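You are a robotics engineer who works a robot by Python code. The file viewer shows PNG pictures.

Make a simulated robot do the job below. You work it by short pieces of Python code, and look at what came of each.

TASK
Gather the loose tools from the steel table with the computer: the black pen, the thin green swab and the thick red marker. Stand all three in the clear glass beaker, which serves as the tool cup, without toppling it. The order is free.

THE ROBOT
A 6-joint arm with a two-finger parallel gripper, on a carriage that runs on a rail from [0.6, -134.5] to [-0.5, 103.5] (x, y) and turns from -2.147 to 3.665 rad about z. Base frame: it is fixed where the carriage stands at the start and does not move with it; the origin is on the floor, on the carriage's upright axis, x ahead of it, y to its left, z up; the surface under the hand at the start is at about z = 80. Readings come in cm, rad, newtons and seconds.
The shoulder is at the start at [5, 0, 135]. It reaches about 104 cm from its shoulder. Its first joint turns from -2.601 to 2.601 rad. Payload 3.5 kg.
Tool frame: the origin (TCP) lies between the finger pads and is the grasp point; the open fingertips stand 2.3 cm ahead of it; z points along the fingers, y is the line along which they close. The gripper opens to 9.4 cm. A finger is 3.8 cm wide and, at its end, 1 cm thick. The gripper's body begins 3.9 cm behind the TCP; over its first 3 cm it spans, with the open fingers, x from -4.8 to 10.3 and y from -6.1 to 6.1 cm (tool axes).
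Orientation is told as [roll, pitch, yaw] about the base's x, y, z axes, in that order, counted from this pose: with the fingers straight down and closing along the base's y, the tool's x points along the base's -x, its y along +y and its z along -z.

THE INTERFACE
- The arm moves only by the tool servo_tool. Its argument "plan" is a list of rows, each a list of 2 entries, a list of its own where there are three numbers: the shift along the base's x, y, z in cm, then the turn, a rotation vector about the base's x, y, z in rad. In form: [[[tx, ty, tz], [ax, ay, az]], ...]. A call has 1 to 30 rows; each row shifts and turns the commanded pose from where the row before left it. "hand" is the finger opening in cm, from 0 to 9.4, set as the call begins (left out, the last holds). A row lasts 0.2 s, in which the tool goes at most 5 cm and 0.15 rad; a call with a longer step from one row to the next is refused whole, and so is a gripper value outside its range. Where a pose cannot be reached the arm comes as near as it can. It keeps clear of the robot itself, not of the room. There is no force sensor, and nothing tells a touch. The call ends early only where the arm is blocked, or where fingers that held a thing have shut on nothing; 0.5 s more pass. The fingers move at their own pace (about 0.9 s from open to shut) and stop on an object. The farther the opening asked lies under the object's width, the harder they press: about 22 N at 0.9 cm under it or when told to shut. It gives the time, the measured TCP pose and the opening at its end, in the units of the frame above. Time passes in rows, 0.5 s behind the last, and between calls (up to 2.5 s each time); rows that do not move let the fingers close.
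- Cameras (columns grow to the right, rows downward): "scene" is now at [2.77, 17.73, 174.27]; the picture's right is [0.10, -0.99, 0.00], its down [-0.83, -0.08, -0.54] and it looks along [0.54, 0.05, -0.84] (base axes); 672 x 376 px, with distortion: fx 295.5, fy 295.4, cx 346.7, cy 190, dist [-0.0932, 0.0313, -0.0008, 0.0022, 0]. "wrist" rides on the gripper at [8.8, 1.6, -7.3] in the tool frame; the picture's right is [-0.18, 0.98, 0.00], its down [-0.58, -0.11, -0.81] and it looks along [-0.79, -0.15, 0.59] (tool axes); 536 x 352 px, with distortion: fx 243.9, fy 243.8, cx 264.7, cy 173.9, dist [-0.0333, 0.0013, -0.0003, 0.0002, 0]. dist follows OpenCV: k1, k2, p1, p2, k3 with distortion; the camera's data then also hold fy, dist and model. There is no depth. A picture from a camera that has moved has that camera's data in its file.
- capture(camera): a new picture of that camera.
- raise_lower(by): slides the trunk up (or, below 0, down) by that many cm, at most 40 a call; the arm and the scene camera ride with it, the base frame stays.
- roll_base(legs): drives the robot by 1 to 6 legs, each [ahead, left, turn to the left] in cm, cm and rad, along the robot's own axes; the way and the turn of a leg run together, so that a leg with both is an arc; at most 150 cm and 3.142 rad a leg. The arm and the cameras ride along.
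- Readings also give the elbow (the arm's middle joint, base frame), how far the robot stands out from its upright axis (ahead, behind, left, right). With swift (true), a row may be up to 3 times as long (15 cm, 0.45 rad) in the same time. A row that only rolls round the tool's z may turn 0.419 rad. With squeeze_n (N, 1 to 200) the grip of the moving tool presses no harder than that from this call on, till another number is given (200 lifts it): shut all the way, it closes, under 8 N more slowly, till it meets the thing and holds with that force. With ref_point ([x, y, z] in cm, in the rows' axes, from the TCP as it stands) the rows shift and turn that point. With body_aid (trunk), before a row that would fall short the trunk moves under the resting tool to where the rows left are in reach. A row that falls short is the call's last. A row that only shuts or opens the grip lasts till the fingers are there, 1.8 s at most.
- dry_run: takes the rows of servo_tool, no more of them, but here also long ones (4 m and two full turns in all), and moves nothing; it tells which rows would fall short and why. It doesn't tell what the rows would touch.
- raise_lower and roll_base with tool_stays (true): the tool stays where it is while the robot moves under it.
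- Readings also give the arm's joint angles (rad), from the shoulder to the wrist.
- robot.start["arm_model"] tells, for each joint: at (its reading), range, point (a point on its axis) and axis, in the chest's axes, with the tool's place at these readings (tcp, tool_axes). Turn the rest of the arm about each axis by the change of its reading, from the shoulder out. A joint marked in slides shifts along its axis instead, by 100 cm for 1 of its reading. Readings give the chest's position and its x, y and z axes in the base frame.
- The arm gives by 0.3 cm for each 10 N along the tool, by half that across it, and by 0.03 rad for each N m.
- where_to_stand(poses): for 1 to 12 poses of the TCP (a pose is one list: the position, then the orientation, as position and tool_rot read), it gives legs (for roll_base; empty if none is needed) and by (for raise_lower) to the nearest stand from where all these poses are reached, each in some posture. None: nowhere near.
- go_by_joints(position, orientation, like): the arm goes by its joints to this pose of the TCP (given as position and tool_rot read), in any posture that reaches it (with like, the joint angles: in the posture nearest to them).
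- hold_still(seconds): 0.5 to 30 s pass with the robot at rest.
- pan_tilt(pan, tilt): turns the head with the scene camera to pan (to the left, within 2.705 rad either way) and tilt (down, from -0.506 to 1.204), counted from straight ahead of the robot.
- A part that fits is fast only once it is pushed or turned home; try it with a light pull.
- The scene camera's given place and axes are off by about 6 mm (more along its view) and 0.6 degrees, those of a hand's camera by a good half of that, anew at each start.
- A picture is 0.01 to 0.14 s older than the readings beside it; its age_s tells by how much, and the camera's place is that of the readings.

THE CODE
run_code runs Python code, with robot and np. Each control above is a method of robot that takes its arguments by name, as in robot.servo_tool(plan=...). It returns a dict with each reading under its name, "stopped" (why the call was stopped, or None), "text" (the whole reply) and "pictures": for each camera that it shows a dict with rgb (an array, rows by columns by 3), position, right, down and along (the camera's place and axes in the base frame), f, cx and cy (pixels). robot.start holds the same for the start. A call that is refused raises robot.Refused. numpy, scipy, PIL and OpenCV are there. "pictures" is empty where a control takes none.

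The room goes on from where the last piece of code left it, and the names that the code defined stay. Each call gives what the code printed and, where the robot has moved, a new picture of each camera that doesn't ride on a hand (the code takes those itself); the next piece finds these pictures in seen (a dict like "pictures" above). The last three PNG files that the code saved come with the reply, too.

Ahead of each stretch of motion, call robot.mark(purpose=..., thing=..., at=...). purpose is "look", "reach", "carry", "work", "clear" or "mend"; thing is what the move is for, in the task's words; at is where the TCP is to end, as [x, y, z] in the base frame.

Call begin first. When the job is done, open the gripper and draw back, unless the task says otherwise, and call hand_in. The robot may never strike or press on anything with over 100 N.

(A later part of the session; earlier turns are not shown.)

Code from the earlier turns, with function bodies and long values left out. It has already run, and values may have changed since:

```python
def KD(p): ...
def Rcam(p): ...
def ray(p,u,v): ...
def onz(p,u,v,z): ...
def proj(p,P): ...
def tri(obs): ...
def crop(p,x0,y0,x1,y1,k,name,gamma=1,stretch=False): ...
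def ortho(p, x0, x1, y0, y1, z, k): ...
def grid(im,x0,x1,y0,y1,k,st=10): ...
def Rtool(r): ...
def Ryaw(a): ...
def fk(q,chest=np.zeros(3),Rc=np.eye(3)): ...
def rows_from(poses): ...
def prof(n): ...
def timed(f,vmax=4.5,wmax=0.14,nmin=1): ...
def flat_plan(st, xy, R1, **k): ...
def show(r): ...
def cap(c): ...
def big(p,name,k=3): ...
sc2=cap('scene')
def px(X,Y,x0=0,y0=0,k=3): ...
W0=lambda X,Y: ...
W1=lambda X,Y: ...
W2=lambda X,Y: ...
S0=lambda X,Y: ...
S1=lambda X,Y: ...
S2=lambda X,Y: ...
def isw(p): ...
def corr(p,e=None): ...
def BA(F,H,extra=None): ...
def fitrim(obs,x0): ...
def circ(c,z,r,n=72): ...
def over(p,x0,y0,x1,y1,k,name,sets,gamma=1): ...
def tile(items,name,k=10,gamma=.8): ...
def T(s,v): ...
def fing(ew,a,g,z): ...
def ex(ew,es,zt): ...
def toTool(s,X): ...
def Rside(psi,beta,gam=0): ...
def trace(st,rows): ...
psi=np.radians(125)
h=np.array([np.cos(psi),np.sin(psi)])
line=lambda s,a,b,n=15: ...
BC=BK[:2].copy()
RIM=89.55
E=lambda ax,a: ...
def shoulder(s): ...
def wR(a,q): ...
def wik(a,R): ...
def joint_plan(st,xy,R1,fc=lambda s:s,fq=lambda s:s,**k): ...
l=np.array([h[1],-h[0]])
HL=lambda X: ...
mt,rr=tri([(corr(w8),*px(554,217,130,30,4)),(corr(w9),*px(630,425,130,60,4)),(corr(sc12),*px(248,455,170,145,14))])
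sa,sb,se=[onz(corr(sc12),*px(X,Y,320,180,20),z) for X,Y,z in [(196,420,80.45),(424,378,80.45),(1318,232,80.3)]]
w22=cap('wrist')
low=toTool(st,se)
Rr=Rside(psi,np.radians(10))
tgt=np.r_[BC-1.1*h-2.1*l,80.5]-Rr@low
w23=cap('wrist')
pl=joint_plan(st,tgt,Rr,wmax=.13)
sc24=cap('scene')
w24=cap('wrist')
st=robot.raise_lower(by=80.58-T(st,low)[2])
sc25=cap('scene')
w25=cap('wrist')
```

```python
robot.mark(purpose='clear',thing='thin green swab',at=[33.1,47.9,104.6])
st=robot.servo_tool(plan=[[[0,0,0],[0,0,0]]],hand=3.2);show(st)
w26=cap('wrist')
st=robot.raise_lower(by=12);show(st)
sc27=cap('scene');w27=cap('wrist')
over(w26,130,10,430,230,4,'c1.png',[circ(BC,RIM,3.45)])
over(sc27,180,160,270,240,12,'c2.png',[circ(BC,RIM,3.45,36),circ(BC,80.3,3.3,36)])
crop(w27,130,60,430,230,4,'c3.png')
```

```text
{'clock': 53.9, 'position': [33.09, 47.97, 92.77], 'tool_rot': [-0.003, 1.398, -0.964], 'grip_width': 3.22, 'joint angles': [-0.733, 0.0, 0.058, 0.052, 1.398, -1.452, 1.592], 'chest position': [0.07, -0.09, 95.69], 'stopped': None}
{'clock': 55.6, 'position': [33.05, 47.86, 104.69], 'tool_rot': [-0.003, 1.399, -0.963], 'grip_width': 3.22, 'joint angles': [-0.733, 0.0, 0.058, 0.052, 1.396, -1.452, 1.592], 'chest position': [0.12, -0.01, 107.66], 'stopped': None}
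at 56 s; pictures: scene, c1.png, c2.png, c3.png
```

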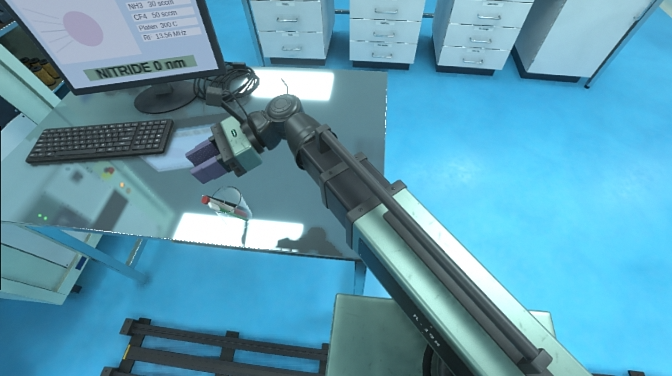

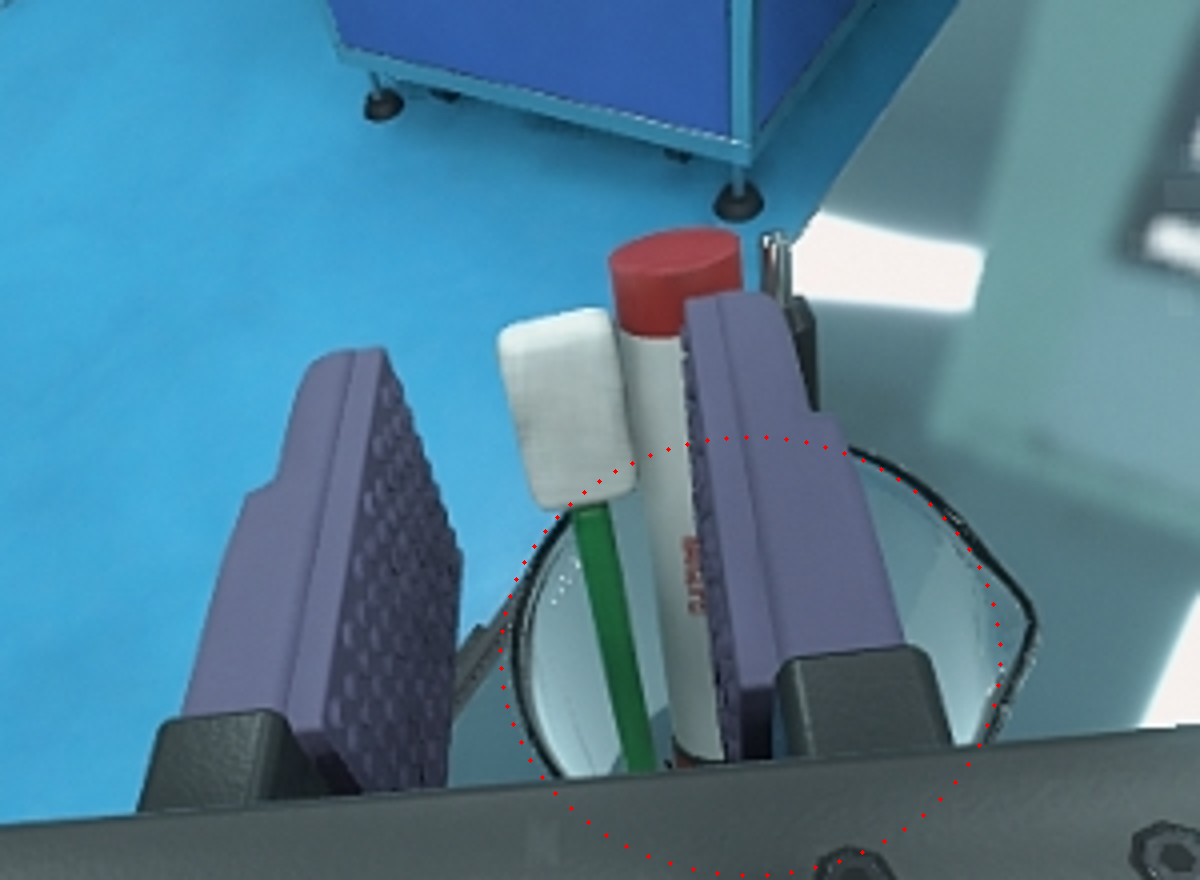

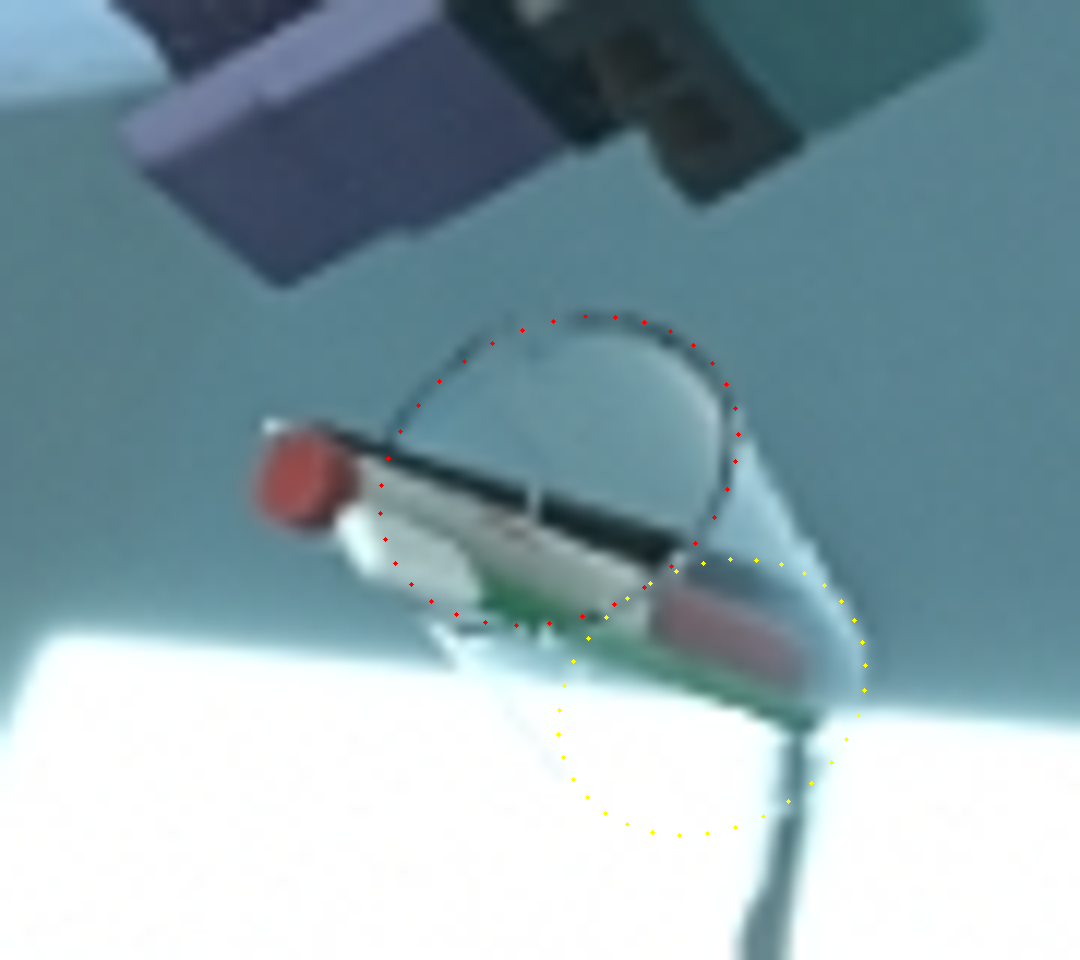

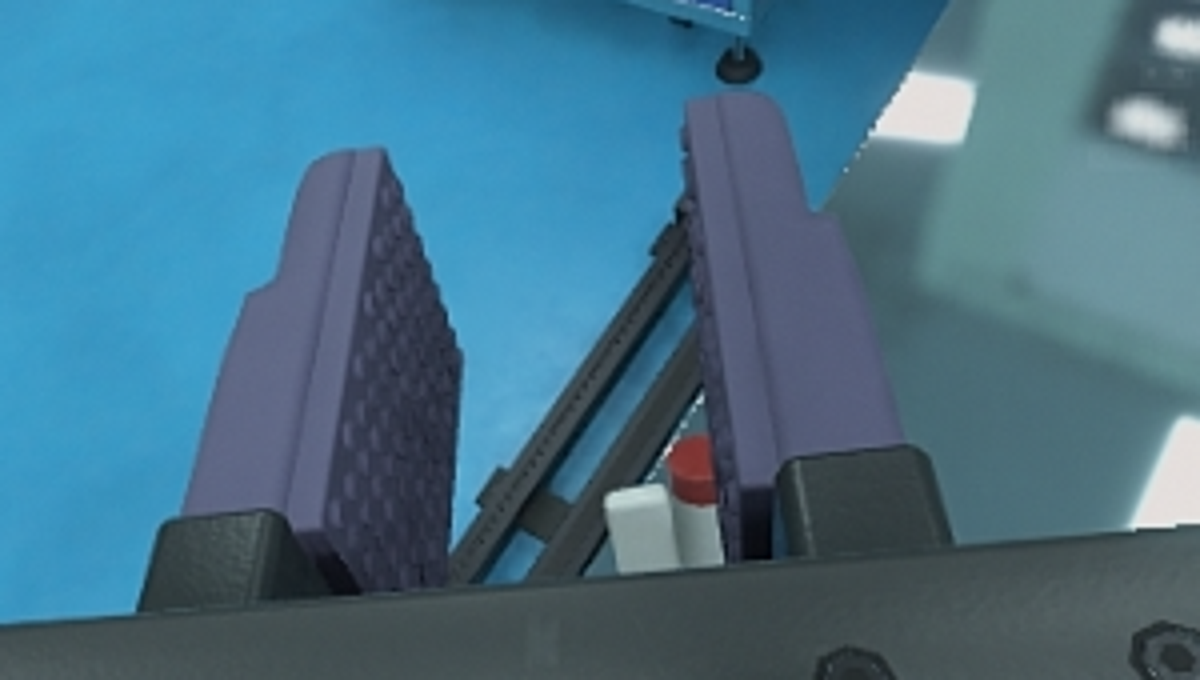

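```python
e=np.array(st['position'])-np.r_[10*h,0]
robot.mark(purpose='clear',thing='clear glass beaker',at=e.round(1).tolist())
st=robot.servo_tool(plan=flat_plan(st,e,Rtool(st),vmax=3),hand=9.4);show(st)
sc28=cap('scene')
tile([(sc2,130,60,170,200),(sc28,130,60,170,200)],'c1.png',k=5,gamma=1)
```

```text
{'clock': 57.0, 'position': [38.77, 39.7, 104.81], 'tool_rot': [-0.006, 1.399, -0.966], 'grip_width': 9.36, 'joint angles': [-0.534, 0.0, 0.056, 0.051, 1.4, -1.644, 1.559], 'chest position': [-0.01, -0.05, 107.78], 'stopped': None}
at 57 s; pictures: scene, c1.png
```

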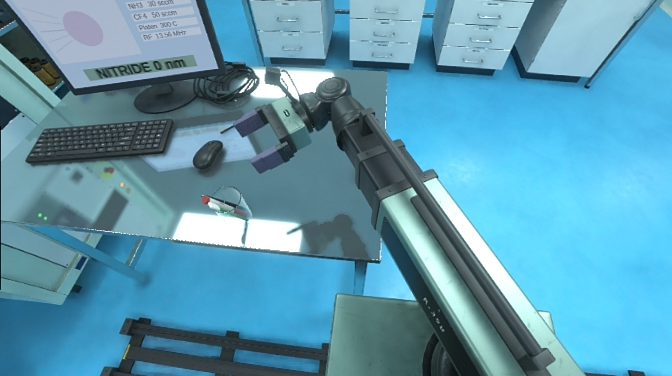

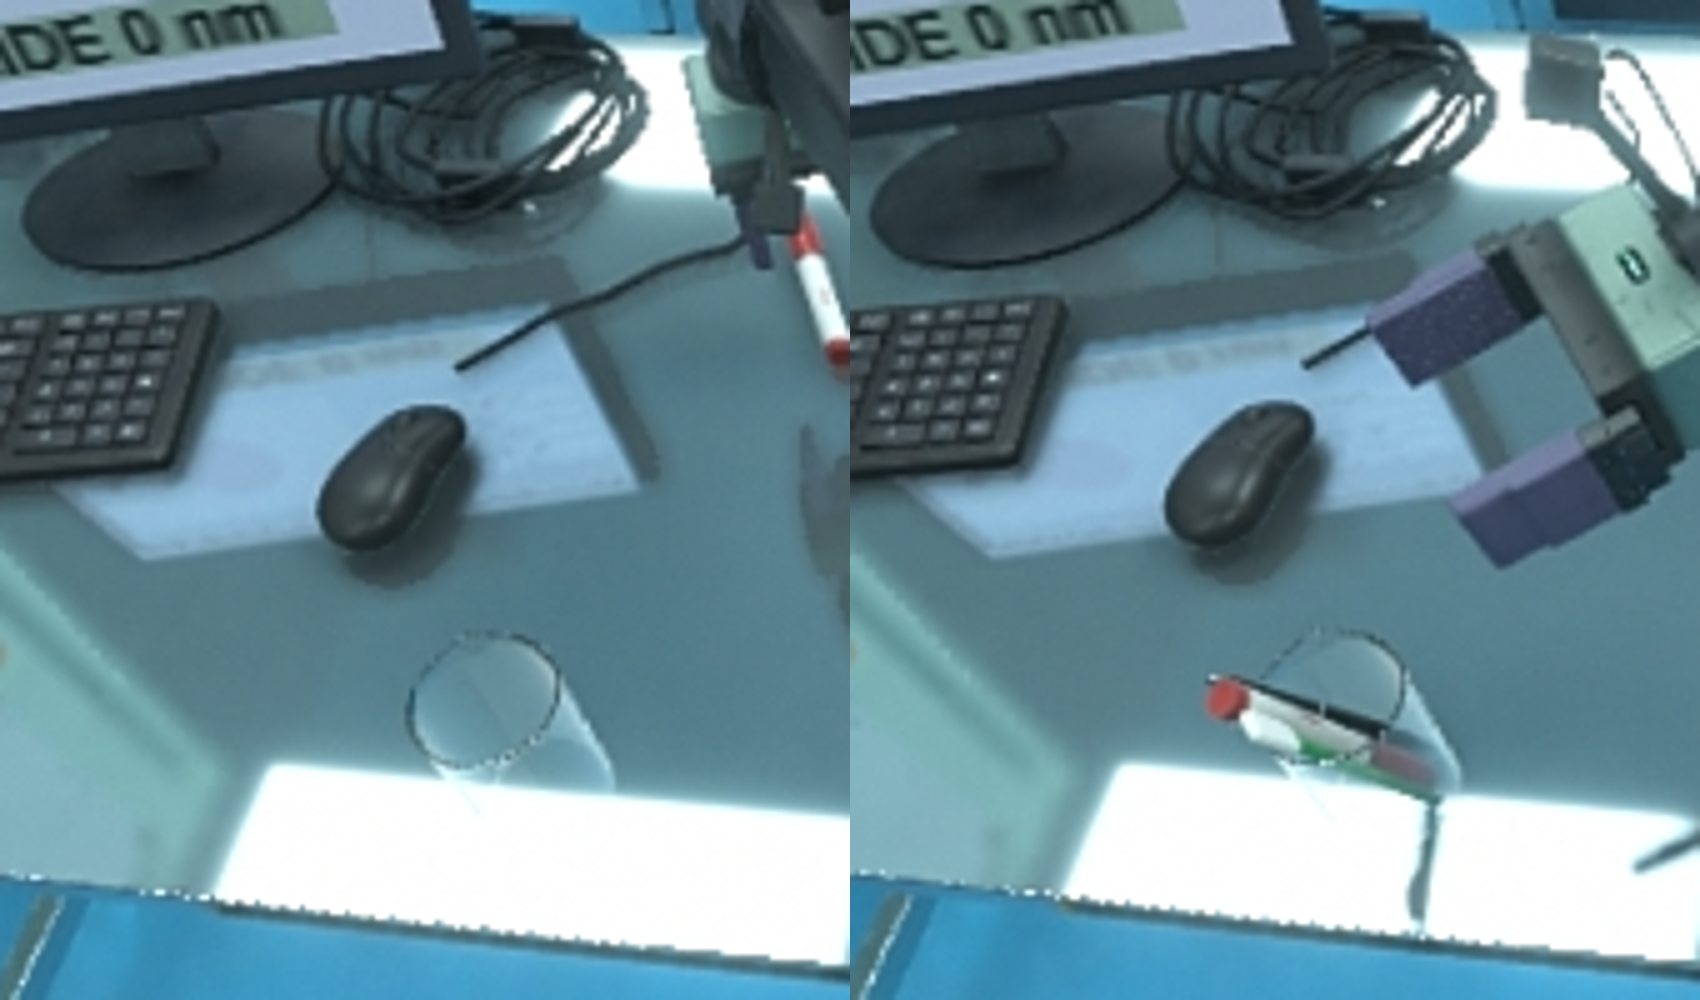

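Request:
hand_in()

```text
Handed in.
```

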